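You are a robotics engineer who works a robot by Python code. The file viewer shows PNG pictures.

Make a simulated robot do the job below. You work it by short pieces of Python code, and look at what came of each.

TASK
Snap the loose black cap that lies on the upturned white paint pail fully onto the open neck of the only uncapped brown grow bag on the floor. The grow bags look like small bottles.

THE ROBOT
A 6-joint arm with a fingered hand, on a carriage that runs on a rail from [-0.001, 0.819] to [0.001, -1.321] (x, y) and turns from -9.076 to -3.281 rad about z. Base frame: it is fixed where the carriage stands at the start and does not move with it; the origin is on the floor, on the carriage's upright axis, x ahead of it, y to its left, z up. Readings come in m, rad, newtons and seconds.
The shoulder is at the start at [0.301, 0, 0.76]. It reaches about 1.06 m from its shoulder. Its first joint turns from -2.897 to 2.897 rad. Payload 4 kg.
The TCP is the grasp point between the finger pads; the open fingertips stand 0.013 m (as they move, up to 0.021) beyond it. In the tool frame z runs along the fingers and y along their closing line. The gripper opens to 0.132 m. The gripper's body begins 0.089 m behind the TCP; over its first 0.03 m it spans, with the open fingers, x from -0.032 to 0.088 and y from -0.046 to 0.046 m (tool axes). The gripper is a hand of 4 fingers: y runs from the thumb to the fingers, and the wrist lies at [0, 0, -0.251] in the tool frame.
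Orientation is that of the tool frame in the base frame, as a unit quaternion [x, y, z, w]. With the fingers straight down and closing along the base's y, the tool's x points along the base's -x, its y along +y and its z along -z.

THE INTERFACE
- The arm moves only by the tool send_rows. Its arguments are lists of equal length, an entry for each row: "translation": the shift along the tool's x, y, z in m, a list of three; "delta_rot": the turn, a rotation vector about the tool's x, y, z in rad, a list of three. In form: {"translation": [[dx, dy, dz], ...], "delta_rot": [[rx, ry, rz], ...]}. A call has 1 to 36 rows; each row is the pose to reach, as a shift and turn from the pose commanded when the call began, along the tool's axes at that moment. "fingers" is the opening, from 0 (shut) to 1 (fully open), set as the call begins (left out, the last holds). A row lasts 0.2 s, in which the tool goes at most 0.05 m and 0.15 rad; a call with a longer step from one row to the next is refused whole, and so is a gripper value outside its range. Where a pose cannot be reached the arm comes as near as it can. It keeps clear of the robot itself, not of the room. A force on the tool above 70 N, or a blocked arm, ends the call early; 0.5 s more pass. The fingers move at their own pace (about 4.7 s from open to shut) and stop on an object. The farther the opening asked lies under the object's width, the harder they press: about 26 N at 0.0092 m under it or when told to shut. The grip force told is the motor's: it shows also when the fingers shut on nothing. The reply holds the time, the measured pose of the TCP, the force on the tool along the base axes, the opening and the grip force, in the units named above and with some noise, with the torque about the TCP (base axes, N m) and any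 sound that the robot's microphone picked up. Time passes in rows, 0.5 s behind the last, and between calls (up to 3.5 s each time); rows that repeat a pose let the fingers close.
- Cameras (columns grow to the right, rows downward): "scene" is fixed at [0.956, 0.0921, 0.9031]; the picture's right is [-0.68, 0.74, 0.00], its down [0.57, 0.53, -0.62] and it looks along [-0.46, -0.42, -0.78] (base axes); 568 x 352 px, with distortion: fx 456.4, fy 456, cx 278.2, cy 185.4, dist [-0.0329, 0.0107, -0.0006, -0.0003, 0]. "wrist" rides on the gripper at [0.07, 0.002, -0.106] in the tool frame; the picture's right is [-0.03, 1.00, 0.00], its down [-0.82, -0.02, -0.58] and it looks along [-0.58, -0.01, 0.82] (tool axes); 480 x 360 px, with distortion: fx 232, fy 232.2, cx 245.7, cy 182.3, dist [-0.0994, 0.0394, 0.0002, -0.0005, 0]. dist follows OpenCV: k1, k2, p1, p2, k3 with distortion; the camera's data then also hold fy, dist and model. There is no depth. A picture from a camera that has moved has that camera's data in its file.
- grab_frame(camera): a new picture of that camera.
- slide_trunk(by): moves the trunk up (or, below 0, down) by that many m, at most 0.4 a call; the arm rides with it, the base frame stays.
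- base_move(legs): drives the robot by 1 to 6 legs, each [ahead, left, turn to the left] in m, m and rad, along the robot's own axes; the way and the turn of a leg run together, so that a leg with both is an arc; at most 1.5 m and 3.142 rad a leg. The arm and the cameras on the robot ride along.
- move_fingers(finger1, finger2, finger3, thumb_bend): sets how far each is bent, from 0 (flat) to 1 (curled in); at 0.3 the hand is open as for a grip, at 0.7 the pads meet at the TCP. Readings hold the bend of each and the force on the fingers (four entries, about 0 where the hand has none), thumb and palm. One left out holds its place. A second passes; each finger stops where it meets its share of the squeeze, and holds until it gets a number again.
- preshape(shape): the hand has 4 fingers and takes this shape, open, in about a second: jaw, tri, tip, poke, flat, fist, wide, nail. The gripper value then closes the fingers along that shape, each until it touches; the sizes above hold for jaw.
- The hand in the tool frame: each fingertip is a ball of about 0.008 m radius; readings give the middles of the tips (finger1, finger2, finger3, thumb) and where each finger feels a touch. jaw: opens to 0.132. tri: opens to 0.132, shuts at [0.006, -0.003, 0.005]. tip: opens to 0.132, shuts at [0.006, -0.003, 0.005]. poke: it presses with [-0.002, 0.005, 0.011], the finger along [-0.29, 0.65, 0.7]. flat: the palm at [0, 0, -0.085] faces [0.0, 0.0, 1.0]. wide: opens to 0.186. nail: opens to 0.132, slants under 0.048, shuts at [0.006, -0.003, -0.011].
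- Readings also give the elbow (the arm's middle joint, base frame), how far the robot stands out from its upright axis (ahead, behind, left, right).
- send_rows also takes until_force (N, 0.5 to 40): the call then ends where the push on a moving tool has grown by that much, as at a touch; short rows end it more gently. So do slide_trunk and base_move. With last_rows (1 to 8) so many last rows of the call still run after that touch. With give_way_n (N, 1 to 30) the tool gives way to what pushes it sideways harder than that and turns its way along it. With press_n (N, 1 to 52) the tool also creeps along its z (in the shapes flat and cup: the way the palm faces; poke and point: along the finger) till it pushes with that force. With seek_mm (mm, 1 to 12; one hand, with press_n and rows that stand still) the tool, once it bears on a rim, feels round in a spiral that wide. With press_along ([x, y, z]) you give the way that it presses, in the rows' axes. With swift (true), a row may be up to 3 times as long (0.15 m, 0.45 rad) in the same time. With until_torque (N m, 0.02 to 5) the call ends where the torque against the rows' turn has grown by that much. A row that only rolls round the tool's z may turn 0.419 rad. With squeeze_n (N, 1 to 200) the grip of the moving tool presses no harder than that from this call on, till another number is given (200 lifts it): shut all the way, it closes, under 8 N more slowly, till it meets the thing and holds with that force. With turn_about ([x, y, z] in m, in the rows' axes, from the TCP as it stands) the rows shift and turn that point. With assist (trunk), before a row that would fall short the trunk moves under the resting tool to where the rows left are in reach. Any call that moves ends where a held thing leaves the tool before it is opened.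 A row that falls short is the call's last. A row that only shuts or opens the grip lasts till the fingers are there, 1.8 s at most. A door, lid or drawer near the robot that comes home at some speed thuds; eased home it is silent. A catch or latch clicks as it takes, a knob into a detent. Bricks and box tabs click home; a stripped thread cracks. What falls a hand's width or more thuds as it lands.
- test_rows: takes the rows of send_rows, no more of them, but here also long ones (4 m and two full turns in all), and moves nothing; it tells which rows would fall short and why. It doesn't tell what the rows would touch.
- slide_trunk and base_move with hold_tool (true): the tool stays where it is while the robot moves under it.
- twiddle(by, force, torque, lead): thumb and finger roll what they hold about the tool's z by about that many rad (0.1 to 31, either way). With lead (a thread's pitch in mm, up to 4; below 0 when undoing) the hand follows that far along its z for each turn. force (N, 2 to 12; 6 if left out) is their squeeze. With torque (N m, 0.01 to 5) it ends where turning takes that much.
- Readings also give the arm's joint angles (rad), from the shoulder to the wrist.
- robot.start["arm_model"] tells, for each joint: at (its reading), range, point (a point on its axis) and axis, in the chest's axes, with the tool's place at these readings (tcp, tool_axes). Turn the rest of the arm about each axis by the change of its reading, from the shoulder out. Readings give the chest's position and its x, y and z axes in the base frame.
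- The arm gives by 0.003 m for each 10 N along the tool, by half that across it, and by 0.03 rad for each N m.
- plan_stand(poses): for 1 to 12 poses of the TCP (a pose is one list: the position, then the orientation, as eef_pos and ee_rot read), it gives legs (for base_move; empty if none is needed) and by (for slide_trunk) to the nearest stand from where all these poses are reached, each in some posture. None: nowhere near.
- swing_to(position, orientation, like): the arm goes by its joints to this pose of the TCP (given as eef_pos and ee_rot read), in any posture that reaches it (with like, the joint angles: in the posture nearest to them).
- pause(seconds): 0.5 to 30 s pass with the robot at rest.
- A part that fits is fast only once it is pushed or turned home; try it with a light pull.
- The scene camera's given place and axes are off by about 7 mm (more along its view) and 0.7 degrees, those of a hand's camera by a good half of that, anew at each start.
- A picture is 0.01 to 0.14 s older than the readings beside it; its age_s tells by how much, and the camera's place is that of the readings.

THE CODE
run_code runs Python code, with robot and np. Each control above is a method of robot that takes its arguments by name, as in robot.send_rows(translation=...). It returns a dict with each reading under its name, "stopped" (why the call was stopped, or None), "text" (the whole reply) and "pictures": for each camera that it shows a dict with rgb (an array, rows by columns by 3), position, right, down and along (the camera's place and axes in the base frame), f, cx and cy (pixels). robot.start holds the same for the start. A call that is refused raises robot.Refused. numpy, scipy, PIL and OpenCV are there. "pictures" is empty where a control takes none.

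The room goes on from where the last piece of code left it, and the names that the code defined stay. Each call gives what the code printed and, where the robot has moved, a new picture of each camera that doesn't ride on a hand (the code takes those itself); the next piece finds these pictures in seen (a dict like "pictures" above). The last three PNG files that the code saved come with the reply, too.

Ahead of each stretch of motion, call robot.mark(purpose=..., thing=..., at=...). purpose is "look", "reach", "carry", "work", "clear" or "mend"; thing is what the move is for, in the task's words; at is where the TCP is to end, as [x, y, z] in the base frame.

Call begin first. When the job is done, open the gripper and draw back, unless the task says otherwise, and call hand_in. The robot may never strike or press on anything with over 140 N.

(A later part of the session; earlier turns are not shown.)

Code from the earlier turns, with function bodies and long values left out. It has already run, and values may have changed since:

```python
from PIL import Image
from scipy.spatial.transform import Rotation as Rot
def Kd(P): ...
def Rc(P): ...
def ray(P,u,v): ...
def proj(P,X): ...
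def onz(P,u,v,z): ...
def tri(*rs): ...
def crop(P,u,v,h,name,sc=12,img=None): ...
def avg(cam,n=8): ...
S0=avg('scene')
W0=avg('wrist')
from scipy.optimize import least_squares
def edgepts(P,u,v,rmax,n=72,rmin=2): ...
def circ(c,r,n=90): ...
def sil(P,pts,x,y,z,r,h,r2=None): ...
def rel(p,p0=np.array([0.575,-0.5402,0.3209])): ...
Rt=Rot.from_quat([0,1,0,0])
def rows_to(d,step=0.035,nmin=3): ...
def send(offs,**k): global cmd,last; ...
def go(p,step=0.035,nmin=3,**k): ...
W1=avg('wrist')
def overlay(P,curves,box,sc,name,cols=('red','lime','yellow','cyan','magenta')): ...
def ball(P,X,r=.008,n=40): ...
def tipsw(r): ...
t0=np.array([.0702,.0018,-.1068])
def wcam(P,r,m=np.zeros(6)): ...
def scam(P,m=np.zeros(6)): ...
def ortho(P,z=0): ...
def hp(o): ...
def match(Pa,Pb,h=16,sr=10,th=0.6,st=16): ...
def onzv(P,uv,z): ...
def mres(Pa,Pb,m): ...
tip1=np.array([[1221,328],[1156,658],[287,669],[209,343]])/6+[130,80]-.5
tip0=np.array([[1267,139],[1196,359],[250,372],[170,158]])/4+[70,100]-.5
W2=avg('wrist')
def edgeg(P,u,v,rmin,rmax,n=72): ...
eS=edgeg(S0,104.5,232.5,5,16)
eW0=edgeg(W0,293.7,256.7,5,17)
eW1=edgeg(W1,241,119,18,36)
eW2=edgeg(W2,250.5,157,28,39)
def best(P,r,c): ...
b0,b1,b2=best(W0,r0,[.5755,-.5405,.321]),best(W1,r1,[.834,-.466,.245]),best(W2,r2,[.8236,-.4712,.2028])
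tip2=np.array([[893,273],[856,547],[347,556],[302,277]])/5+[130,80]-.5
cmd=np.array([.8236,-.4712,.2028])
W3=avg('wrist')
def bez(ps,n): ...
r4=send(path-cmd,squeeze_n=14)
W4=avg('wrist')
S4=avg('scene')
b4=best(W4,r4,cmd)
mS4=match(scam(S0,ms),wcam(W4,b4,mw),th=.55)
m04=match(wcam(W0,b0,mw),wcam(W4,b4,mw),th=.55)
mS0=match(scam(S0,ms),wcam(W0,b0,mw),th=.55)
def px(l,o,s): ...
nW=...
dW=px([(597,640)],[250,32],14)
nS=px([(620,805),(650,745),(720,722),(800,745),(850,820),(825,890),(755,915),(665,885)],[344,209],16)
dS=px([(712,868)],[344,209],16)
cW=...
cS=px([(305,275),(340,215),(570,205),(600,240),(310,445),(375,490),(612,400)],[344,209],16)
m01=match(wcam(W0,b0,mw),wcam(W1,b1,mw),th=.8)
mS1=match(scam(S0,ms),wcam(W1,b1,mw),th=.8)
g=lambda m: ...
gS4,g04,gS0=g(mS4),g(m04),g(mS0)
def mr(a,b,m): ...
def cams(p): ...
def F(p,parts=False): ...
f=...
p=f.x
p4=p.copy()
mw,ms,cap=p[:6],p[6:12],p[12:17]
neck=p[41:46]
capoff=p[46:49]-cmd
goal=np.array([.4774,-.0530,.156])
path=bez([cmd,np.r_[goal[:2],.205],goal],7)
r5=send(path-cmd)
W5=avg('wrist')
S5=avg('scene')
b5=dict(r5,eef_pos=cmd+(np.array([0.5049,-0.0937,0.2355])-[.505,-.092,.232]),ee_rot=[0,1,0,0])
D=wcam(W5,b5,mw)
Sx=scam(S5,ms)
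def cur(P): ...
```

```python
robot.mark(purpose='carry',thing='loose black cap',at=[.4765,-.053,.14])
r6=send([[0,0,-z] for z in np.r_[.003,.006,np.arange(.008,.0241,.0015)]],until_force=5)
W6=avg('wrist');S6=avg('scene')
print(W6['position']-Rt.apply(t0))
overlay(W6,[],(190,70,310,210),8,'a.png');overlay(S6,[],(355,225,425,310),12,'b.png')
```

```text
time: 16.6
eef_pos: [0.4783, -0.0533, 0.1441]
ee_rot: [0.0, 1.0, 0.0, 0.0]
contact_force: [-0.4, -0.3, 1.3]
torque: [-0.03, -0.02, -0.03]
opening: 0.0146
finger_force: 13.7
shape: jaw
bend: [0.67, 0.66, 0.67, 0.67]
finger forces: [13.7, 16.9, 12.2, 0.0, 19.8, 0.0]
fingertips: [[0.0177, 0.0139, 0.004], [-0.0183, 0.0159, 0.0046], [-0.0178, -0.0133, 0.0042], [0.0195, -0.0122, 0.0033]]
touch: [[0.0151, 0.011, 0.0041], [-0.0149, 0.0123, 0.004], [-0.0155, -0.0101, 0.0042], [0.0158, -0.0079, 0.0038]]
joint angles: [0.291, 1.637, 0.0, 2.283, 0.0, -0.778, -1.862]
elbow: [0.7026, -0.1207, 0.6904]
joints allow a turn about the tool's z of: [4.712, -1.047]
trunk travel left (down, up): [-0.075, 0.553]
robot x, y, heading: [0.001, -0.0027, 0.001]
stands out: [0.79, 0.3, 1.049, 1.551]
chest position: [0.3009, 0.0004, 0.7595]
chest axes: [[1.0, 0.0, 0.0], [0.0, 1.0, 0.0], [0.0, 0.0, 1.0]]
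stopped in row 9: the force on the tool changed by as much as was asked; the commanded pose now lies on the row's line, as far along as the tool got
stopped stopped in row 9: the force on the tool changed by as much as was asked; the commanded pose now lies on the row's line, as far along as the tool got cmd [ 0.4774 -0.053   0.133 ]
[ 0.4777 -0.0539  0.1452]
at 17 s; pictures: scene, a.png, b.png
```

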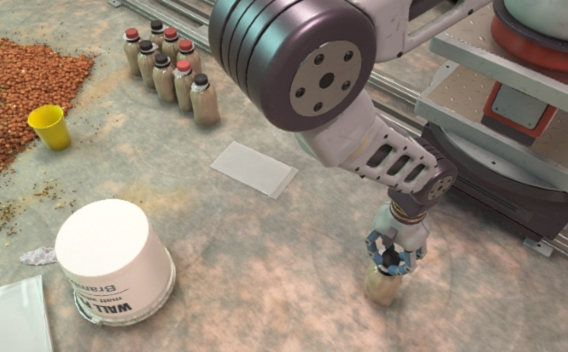

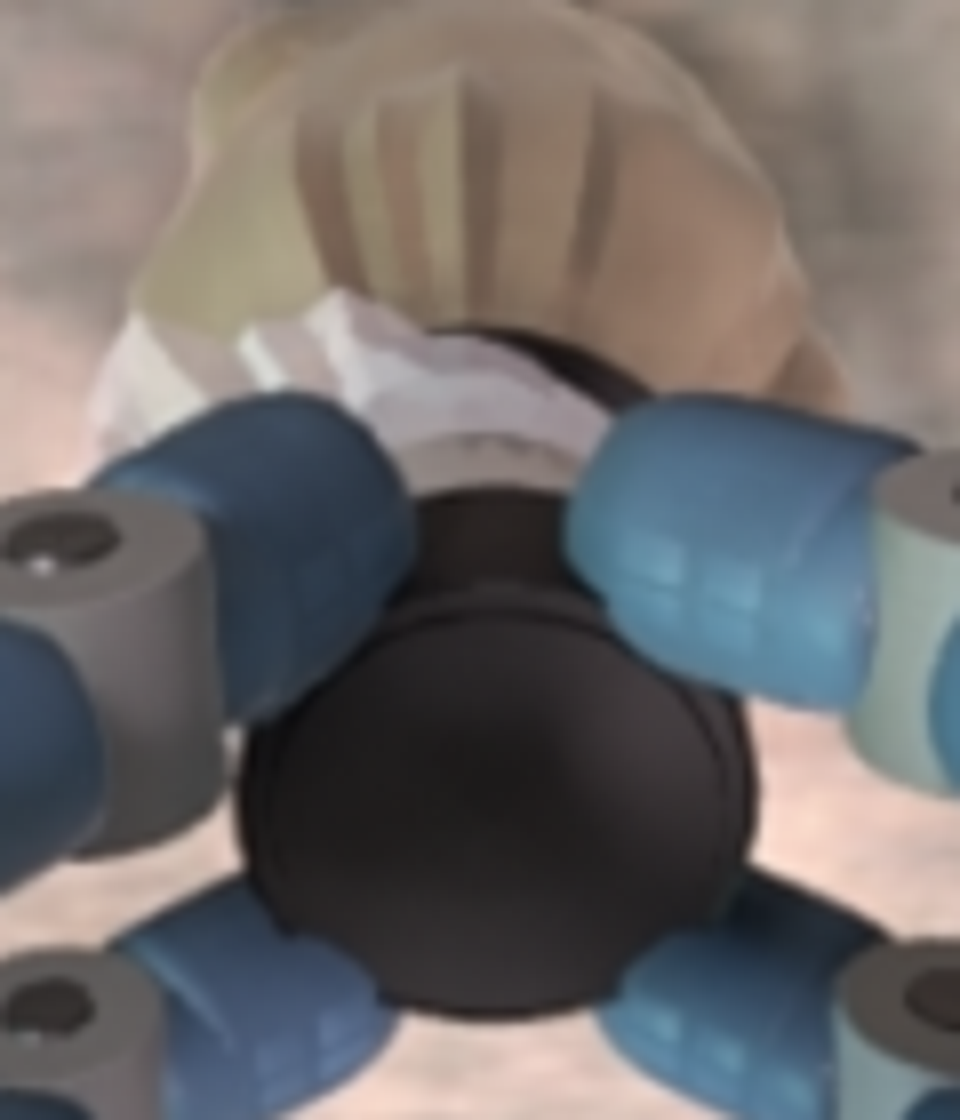

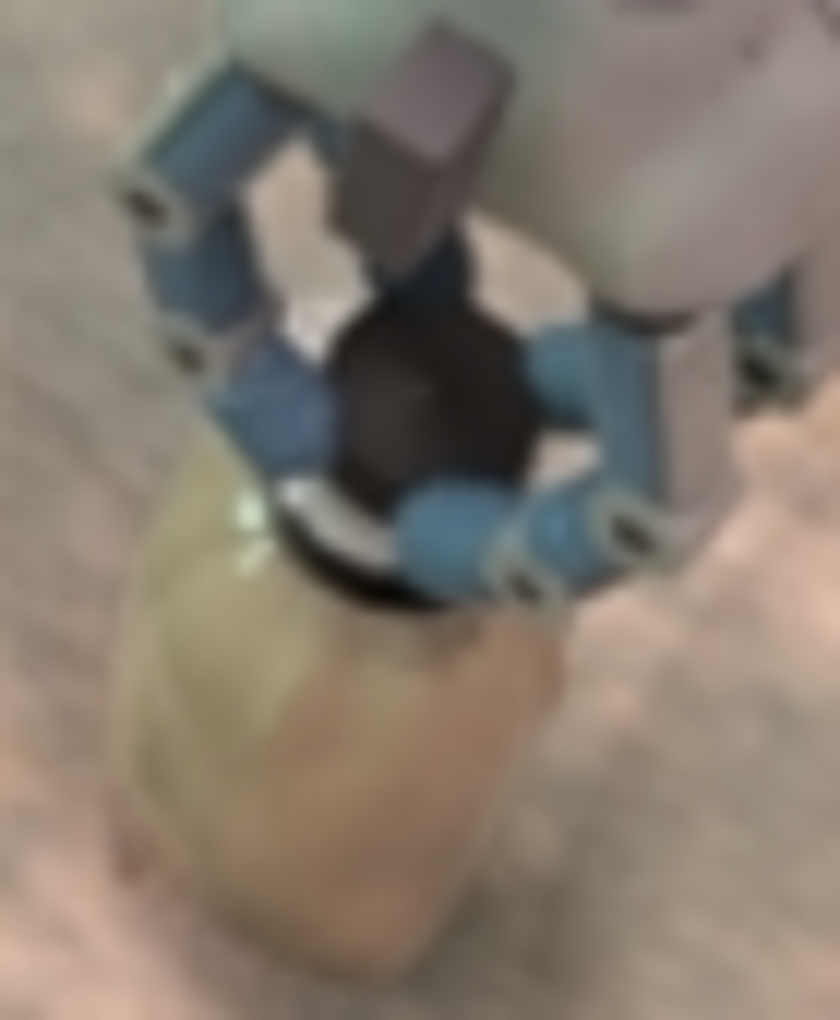

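```python
D4=cams(p4)[3];Sx=scam(S0,ms)
def pose_from_floor(W,guess):
    mk=lambda o:wcam(W,dict(eef_pos=np.array(guess)+o[:3],ee_rot=(Rot.from_rotvec(p4[38:41]+o[3:])*Rt).as_quat()),mw)
    m=match(D4,mk(np.zeros(6)),th=.9,st=10);m2=match(Sx,mk(np.zeros(6)),th=.88,st=10)
    f=least_squares(lambda o:np.r_[3*mres(D4,mk(o),m),2*mres(Sx,mk(o),m2),o[3:]/.002],np.zeros(6),x_scale=1e-3,loss='cauchy')
    print(len(m),len(m2),np.array(guess)+f.x[:3],f.x[3:],np.median(abs(f.fun))/3);return mk(f.x),np.array(guess)+f.x[:3]
D5,h5=pose_from_floor(W5,r5['eef_pos']);D6,h6=pose_from_floor(W6,r6['eef_pos'])
h4=b4['eef_pos']+p4[35:38];co=p4[46:49]-h4
print('cap5',h5+co,'cap6',h6+co,'neck',neck)
def cur(P,h): return [proj(P,circ(neck[:3],.0164)),proj(P,circ(np.r_[neck[:2],.120],.0164)),proj(P,circ(h+co,cap[3])),proj(P,circ(h+co+[0,0,cap[4]],cap[3]))]
overlay(D4,cur(D4,h4),(255,40,325,110),12,'a.png');overlay(D5,cur(D5,h5),(215,95,290,160),12,'b.png');overlay(D6,cur(D6,h6),(215,95,290,160),12,'c.png')
```

```text
94 41 [ 0.477  -0.053   0.1585] [-0.0001  0.0004 -0.0002] 0.0395186182181817
78 30 [ 0.4783 -0.0537  0.1453] [0.0005 0.0013 0.0001] 0.06360256317842072
cap5 [ 0.4783 -0.0519  0.1437] cap6 [ 0.4796 -0.0525  0.1304] neck [ 0.4785 -0.0535  0.1324  0.0137  0.1201]
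at 17 s; pictures: a.png, b.png, c.png
```

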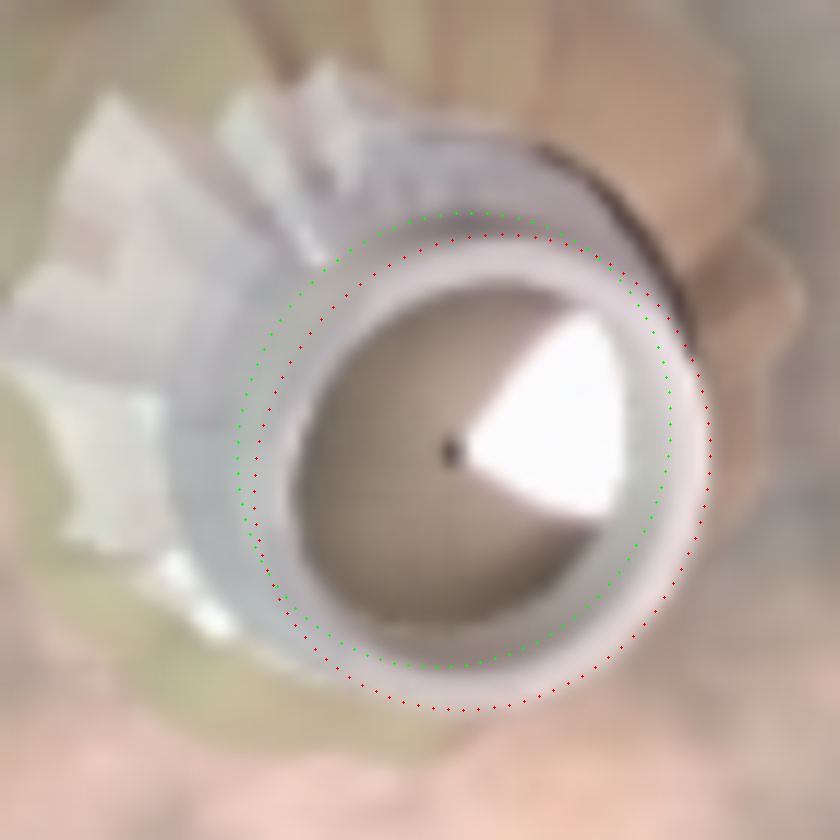

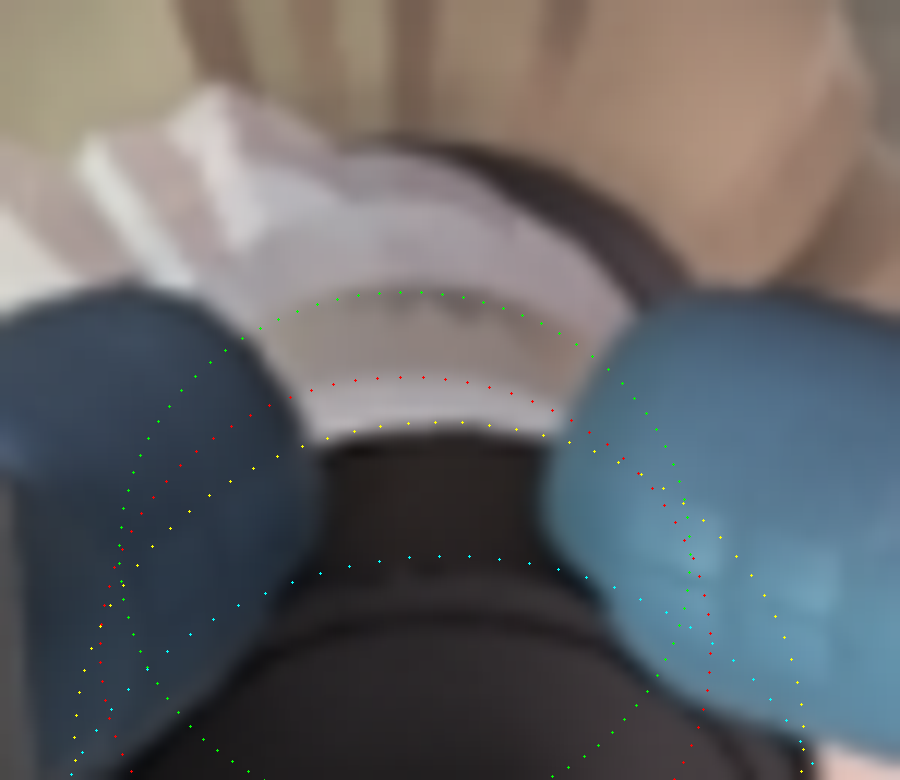

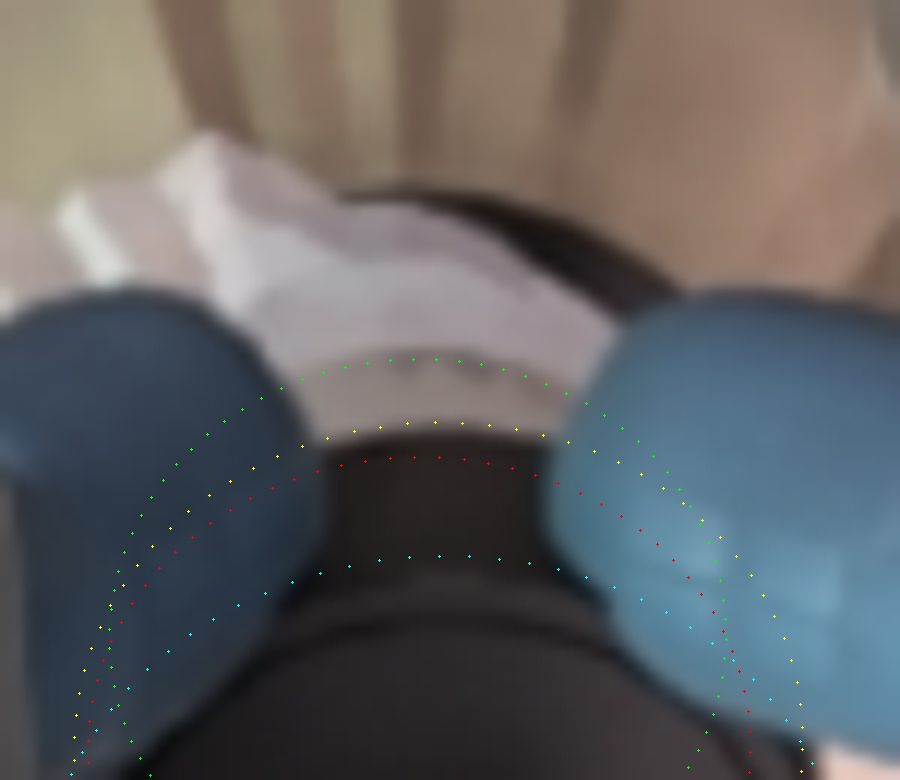

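```python
robot.mark(purpose='work',thing='black cap onto the open neck of the grow bag',at=[.477,-.0545,.133])
r7=send([[-.0009,-.001,z] for z in np.r_[.0003,0,-np.arange(.001,.0141,.001)]],until_force=10)
W7=avg('wrist');S7=avg('scene')
D7,h7=pose_from_floor(W7,r7['eef_pos']);print(h7+co)
overlay(D7,cur(D7,h7),(190,70,310,210),8,'a.png');overlay(S7,[],(355,225,425,310),12,'b.png')
```

```text
time: 20.3
eef_pos: [0.4758, -0.0547, 0.1334]
ee_rot: [0.0, 1.0, 0.0, 0.0]
contact_force: [1.4, 0.1, 8.6]
torque: [0.01, -0.05, -0.02]
opening: 0.015
finger_force: 14.1
shape: jaw
bend: [0.67, 0.66, 0.67, 0.66]
finger forces: [13.9, 18.4, 13.3, 0.1, 20.4, 0.1]
fingertips: [[0.0177, 0.0139, 0.004], [-0.0183, 0.0159, 0.0046], [-0.0178, -0.0133, 0.0042], [0.0195, -0.0122, 0.0033]]
touch: [[0.0142, 0.0112, 0.0041], [-0.0155, 0.0119, 0.004], [-0.0152, -0.0097, 0.0043], [0.0161, -0.0077, 0.0044]]
joint angles: [0.302, 1.663, 0.0, 2.253, 0.0, -0.777, -1.873]
elbow: [0.6985, -0.1262, 0.6804]
joints allow a turn about the tool's z of: [4.887, -1.047]
trunk travel left (down, up): [-0.075, 0.553]
robot x, y, heading: [0.001, -0.0027, 0.001]
stands out: [0.787, 0.3, 1.049, 1.551]
chest position: [0.3008, 0.0004, 0.7596]
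chest axes: [[1.0, 0.0, 0.0001], [0.0, 1.0, 0.0], [-0.0001, 0.0, 1.0]]
heard: snap
stopped None cmd [ 0.4765 -0.054   0.119 ]
60 26 [ 0.4771 -0.0552  0.1337] [0.0006 0.0001 0.0003] 0.05622269780630518
[ 0.4784 -0.054   0.1188]
at 20 s; pictures: scene, a.png, b.png
```

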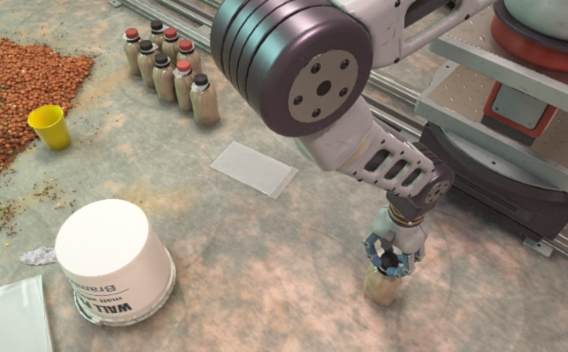

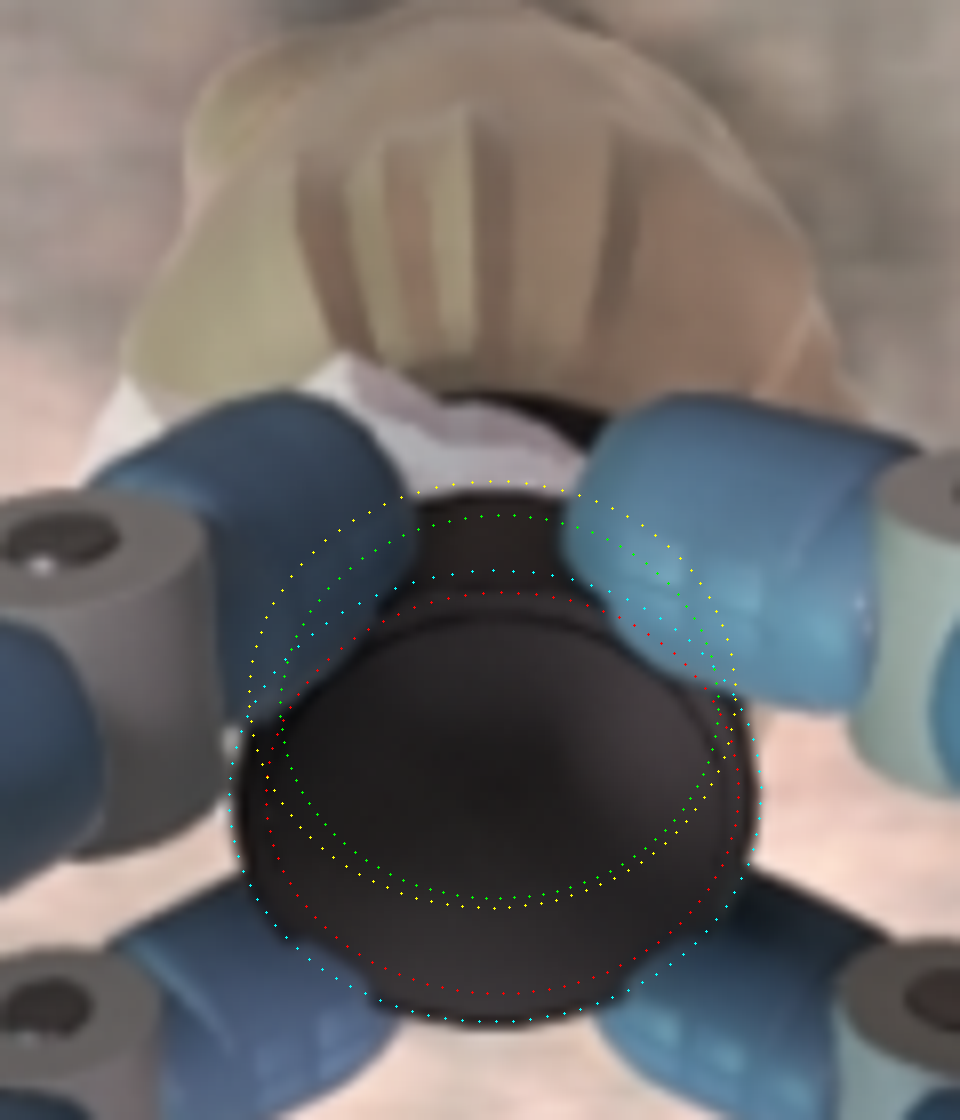

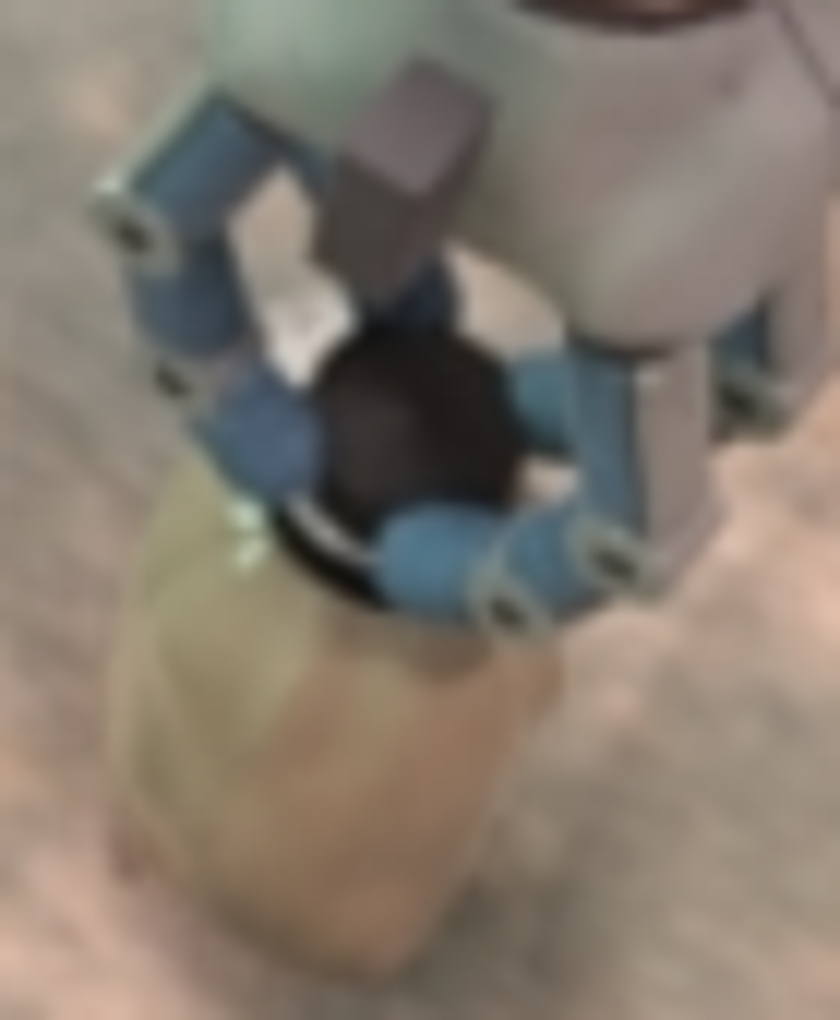

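```python
robot.mark(purpose='work',thing='black cap onto the open neck of the grow bag',at=[.476,-.0547,.133])
r8=send([[0,0,-z] for z in (.0013,.0026,.004,.004,.004)])
W8=avg('wrist')
D8,h8=pose_from_floor(W8,r8['eef_pos']);print(h8+co)
overlay(D8,cur(D8,h8),(190,70,310,210),8,'a.png')
```

```text
time: 21.5
eef_pos: [0.4764, -0.0546, 0.1321]
ee_rot: [0.0, 1.0, 0.0, 0.0]
contact_force: [2.0, -0.9, 17.5]
mean force: [2.29, -0.6, 17.62]
torque: [0.02, -0.01, 0.03]
opening: 0.0157
finger_force: 13.5
shape: jaw
bend: [0.67, 0.66, 0.68, 0.66]
finger forces: [15.2, 18.7, 15.3, 0.0, 17.9, 0.1]
fingertips: [[0.0177, 0.0139, 0.004], [-0.0182, 0.0152, 0.0044], [-0.0178, -0.0133, 0.0042], [0.0195, -0.0122, 0.0033]]
touch: [[0.0157, 0.0111, 0.0027], [-0.0151, 0.012, 0.0037], [-0.015, -0.01, 0.0042], [0.0158, -0.0079, 0.0042]]
joint angles: [0.302, 1.665, 0.0, 2.251, 0.0, -0.775, -1.871]
elbow: [0.7026, -0.125, 0.6807]
joints allow a turn about the tool's z of: [4.887, -1.047]
trunk travel left (down, up): [-0.075, 0.553]
robot x, y, heading: [0.001, -0.0027, 0.001]
stands out: [0.787, 0.3, 1.049, 1.551]
chest position: [0.3007, 0.0004, 0.7596]
chest axes: [[1.0, 0.0, 0.0003], [0.0, 1.0, 0.0], [-0.0003, 0.0, 1.0]]
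stopped None cmd [ 0.4765 -0.054   0.115 ]
60 25 [ 0.4769 -0.0548  0.1327] [ 0.0003 -0.      0.0001] 0.05179219302280558
[ 0.4781 -0.0537  0.1178]
at 22 s; pictures: scene, a.png
```

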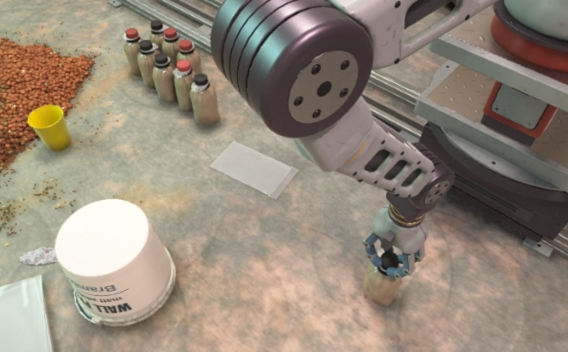

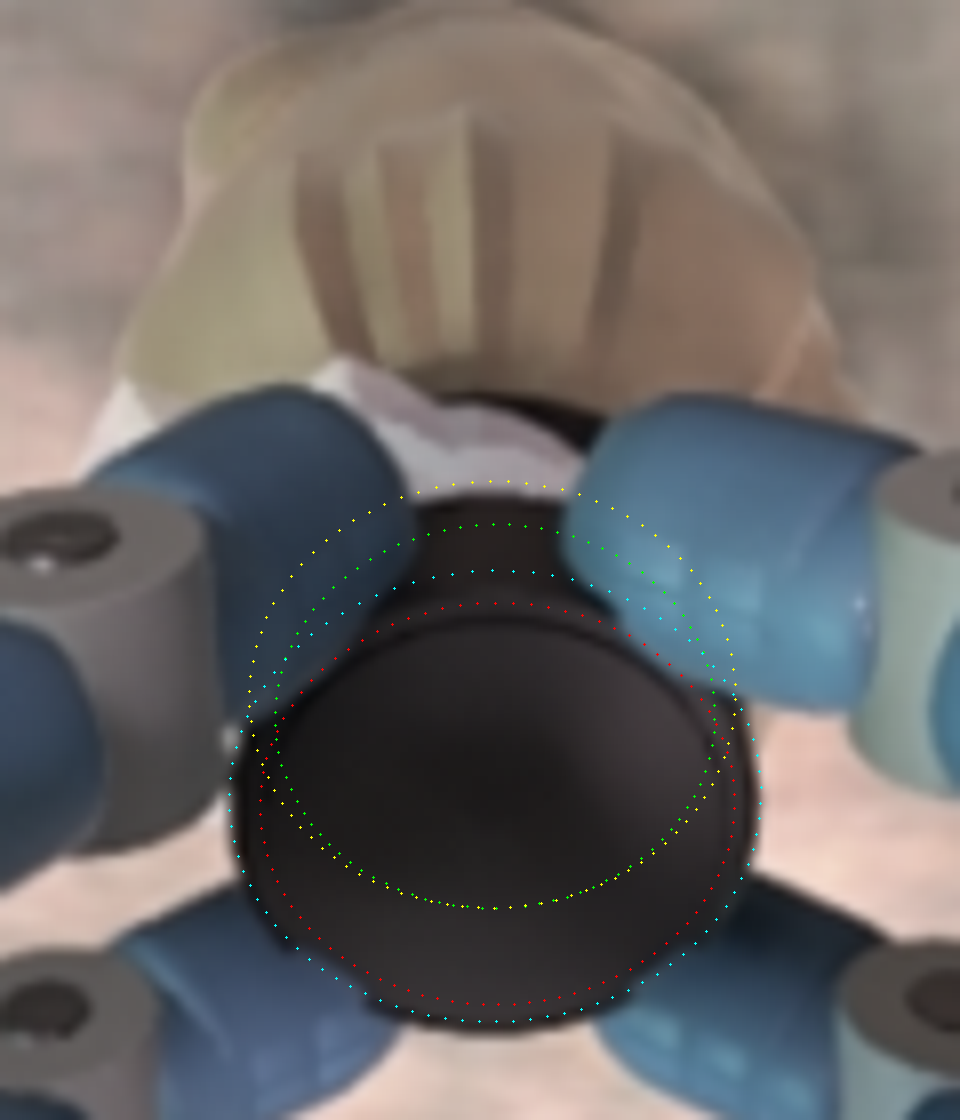

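```python
robot.mark(purpose='work',thing='black cap on the grow bag (light pull check)',at=[.476,-.0547,.135])
r9=send([[.0003,0,z] for z in (.002,.004,.006,.0075,.0075,.0075,.0075)])
W9=avg('wrist')
D9,h9=pose_from_floor(W9,r9['eef_pos']);print(h9+co)
overlay(D9,cur(D9,h9),(190,70,310,210),8,'a.png')
```

```text
time: 23.0
eef_pos: [0.4758, -0.0548, 0.1327]
ee_rot: [0.0, 1.0, 0.0, -0.001]
contact_force: [-0.3, 1.1, -1.8]
mean force: [-0.05, -0.29, -1.63]
torque: [-0.03, 0.04, 0.01]
opening: 0.0152
finger_force: 13.9
shape: jaw
bend: [0.67, 0.66, 0.68, 0.67]
finger forces: [14.1, 16.2, 13.3, 0.0, 15.9, 0.0]
fingertips: [[0.0177, 0.0139, 0.004], [-0.0182, 0.0152, 0.0044], [-0.0178, -0.0133, 0.0042], [0.0195, -0.0122, 0.0033]]
touch: [[0.015, 0.0103, 0.0037], [-0.0148, 0.0119, 0.0043], [-0.0151, -0.0102, 0.0046], [0.0161, -0.0078, 0.0039]]
joint angles: [0.3, 1.662, 0.0, 2.255, 0.002, -0.775, -1.871]
elbow: [0.7001, -0.1249, 0.6832]
joints allow a turn about the tool's z of: [4.887, -1.047]
trunk travel left (down, up): [-0.075, 0.553]
robot x, y, heading: [0.001, -0.0027, 0.001]
stands out: [0.787, 0.3, 1.049, 1.551]
chest position: [0.3009, 0.0004, 0.7595]
chest axes: [[1.0, 0.0, 0.0], [0.0, 1.0, 0.0], [0.0, 0.0, 1.0]]
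stopped None cmd [ 0.4768 -0.054   0.1225]
59 25 [ 0.4769 -0.0549  0.1341] [-0.0001  0.0019  0.0001] 0.05522727627985091
[ 0.4781 -0.0538  0.1192]
at 23 s; pictures: scene, a.png
```

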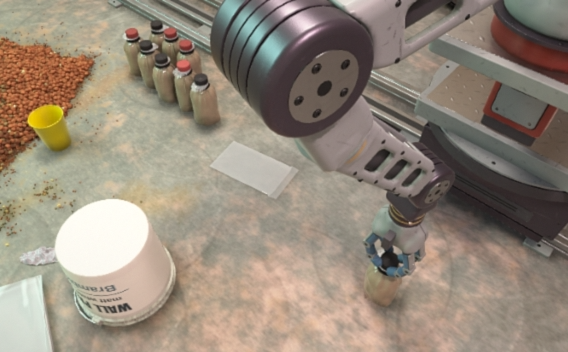

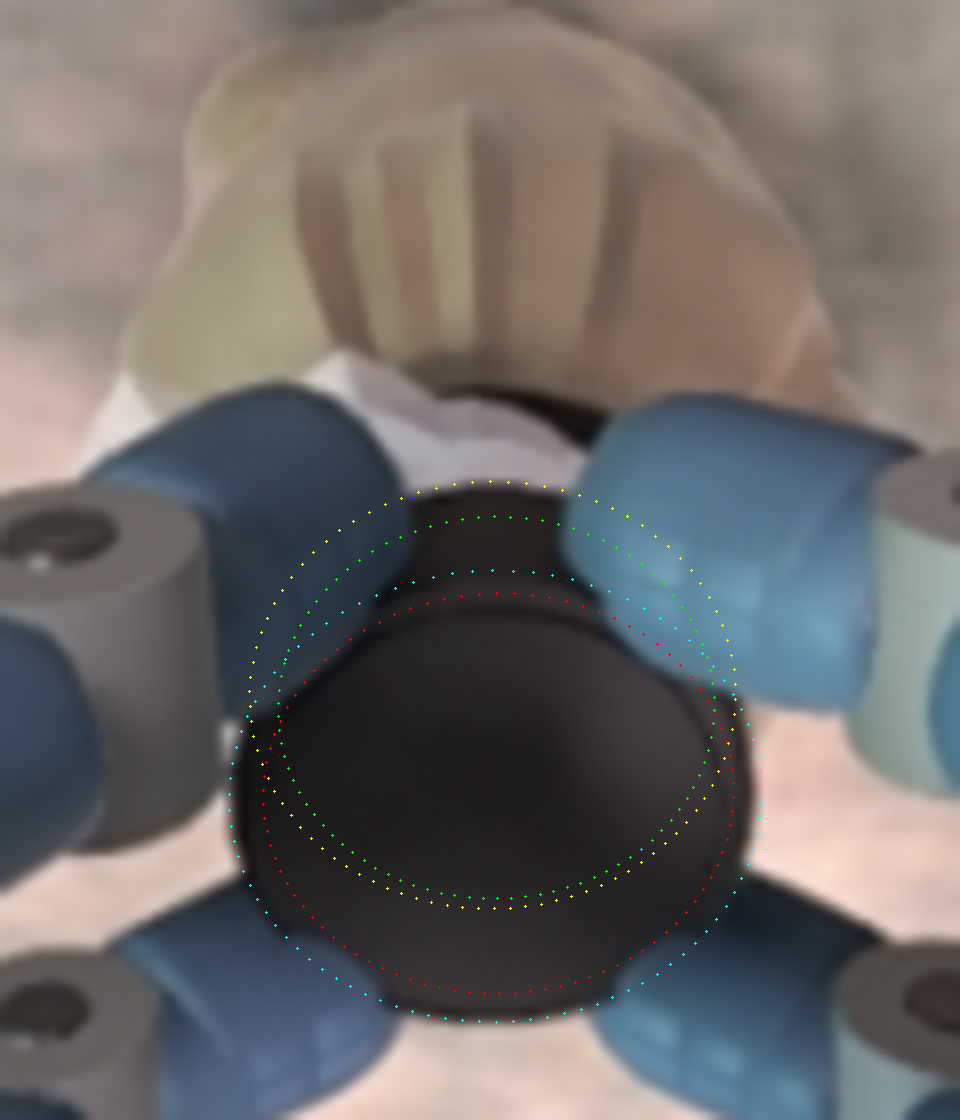

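```python
cmd=np.array([.4762,-.0547,.134])
robot.mark(purpose='clear',thing='capped grow bag',at=[.50,-.09,.245])
up=bez([[0,0,-.0007],[0,0,.07],[.024,-.035,.111]],8)
r10=send(np.r_[[[0,0,-.0007]]*6,up],fingers=0.75)
W10=avg('wrist');S10=avg('scene')
Image.fromarray(W10['rgb']).resize((1440,1080),Image.BICUBIC).save('w.png')
def cr(P,b,s): return np.array(Image.fromarray(P['rgb']).crop(b).resize(((b[2]-b[0])*s,(b[3]-b[1])*s),Image.BICUBIC))
Image.fromarray(np.hstack([cr(S0,(360,240,412,312),10),cr(S10,(360,240,412,312),10),cr(S10,(170,56,222,128),10)])).save('a.png')
D10,h10=pose_from_floor(W10,r10['eef_pos'])
c=proj(D10,np.r_[neck[:2],.128])[0];e=edgeg(W10,*c,13,28)
ff=least_squares(lambda q:sil(D10,e,*q,cap[3],cap[4])-p4[49],[.4785,-.0535,.12],loss='soft_l1',x_scale=1e-3);print(ff.x,np.std(ff.fun))
u,v=c.astype(int);overlay(W10,[],(u-45,v-45,u+45,v+45),10,'b.png')
```

```text
time: 28.3
eef_pos: [0.4992, -0.0888, 0.2456]
ee_rot: [0.0, 1.0, 0.0, 0.0]
contact_force: [0.2, 0.0, 0.1]
torque: [-0.02, 0.02, -0.02]
opening: 0.0986
finger_force: 0.1
shape: jaw
bend: [0.4, 0.4, 0.4, 0.4]
finger forces: [0.0, 0.0, 0.0, 0.1, 0.0, 0.0]
fingertips: [[0.0177, 0.0568, 0.0045], [-0.0183, 0.0574, 0.0053], [-0.0177, -0.0568, 0.0045], [0.0192, -0.0573, 0.006]]
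joint angles: [0.422, 1.346, 0.0, 2.471, 0.0, -0.675, -1.993]
elbow: [0.6865, -0.1729, 0.8158]
joints allow a turn about the tool's z of: [4.887, -0.873]
trunk travel left (down, up): [-0.075, 0.553]
robot x, y, heading: [0.001, -0.0027, 0.001]
stands out: [0.775, 0.3, 1.049, 1.551]
chest position: [0.3009, 0.0004, 0.7595]
chest axes: [[1.0, 0.0001, 0.0], [-0.0001, 1.0, 0.0], [0.0, 0.0, 1.0]]
stopped None cmd [ 0.5002 -0.0897  0.245 ]
298 102 [ 0.5    -0.0895  0.2461] [ 0.0001  0.0002 -0.    ] 0.05629028281560977
[ 0.4769 -0.0547  0.125 ] 0.5258077731204083
at 28 s; pictures: scene, w.png, a.png, b.png
```

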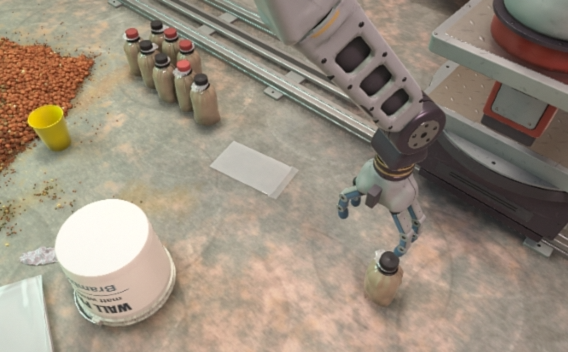

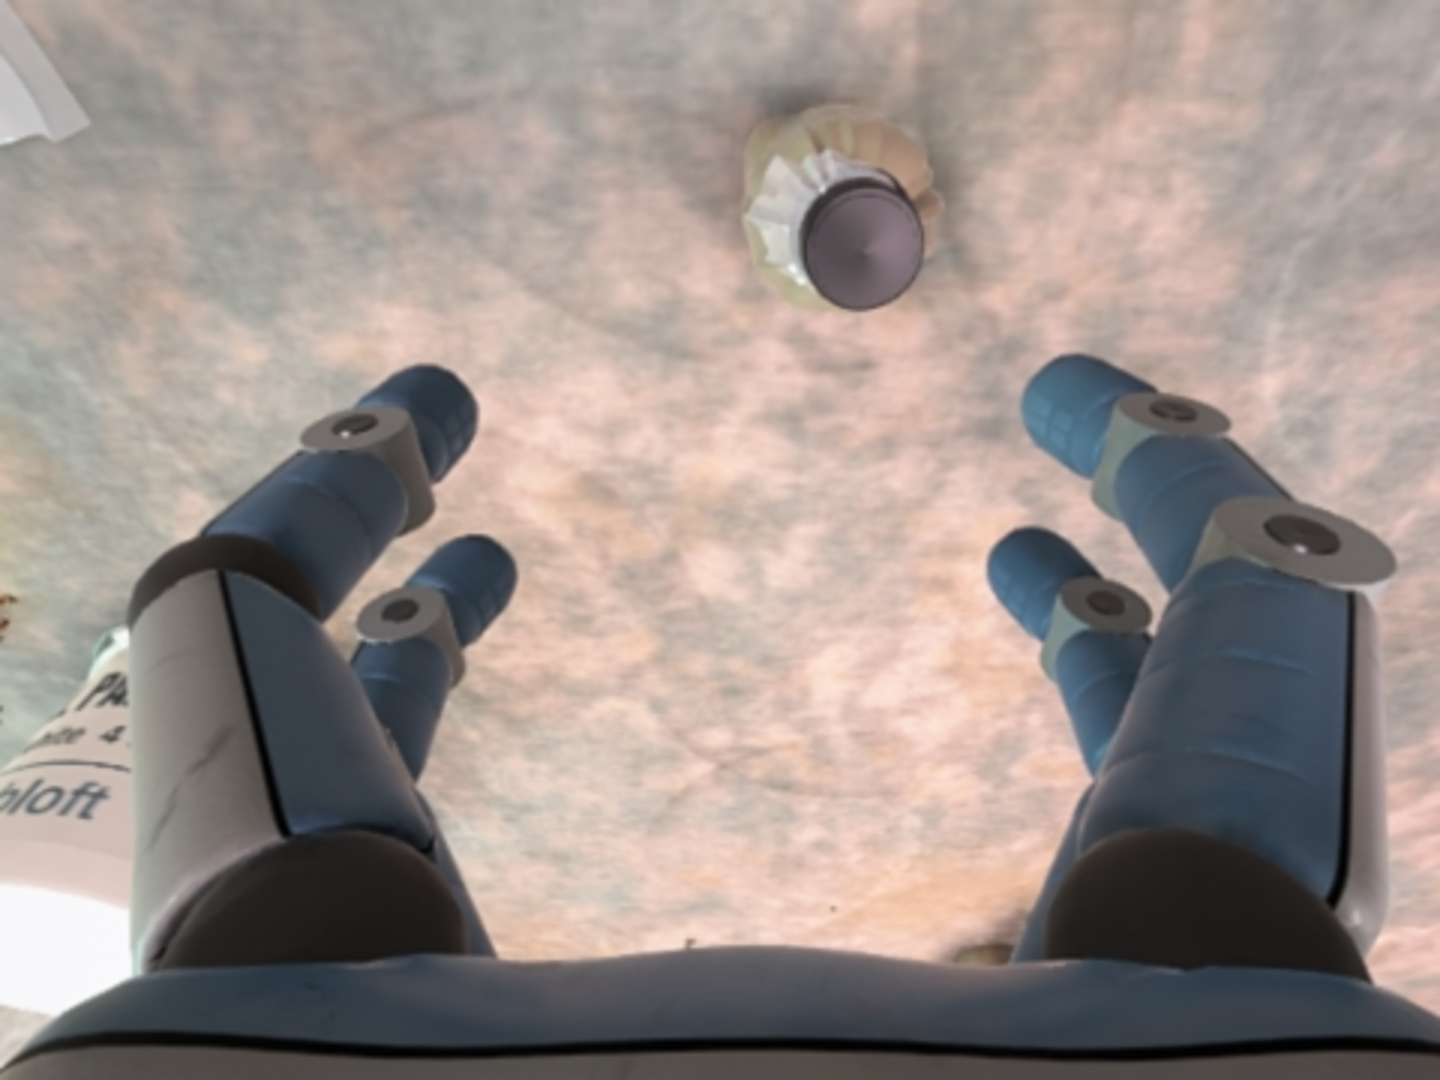

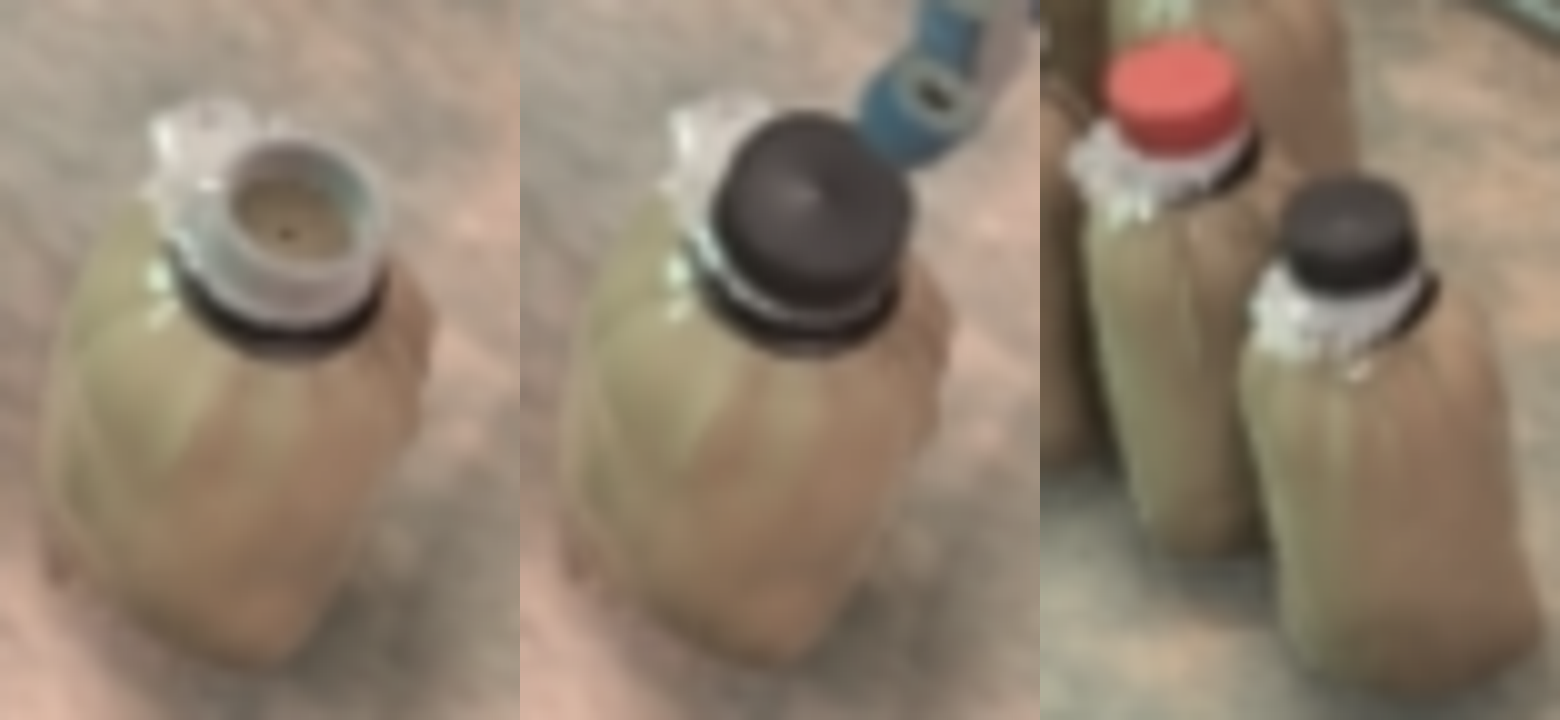

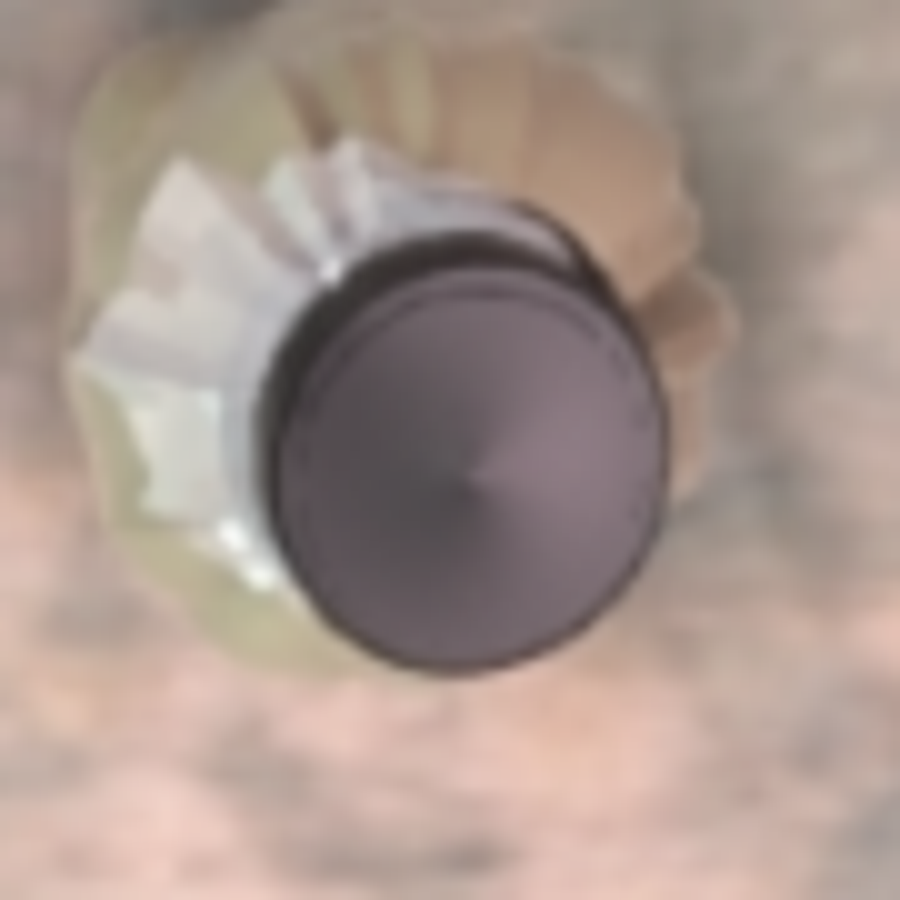

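```python
Sx=scam(S10,ms)
es=edgeg(S10,388.8,260.6,7,12.0);a=np.degrees(np.arctan2(es[:,1]-260.6,es[:,0]-388.8));es=es[(a<-75)|(a>-10)]
ff=least_squares(lambda q:np.r_[sil(D10,e,*q[:4],cap[4]),sil(Sx,es,*q[:4],cap[4])]-p4[49],[.4785,-.0535,.12,.0185],loss='soft_l1',f_scale=.3,x_scale=1e-3);print(ff.x,np.median(abs(ff.fun)),'top',ff.x[2]+cap[4],'rim',neck[2])
```

```text
[ 0.4779 -0.054   0.1205  0.0187] 0.16942803767522854 top 0.1351159988296592 rim 0.13237545385170874
at 28 s; pictures: none, as the robot has not moved
```

Request:
hand_in()

```text
Handed in.
```

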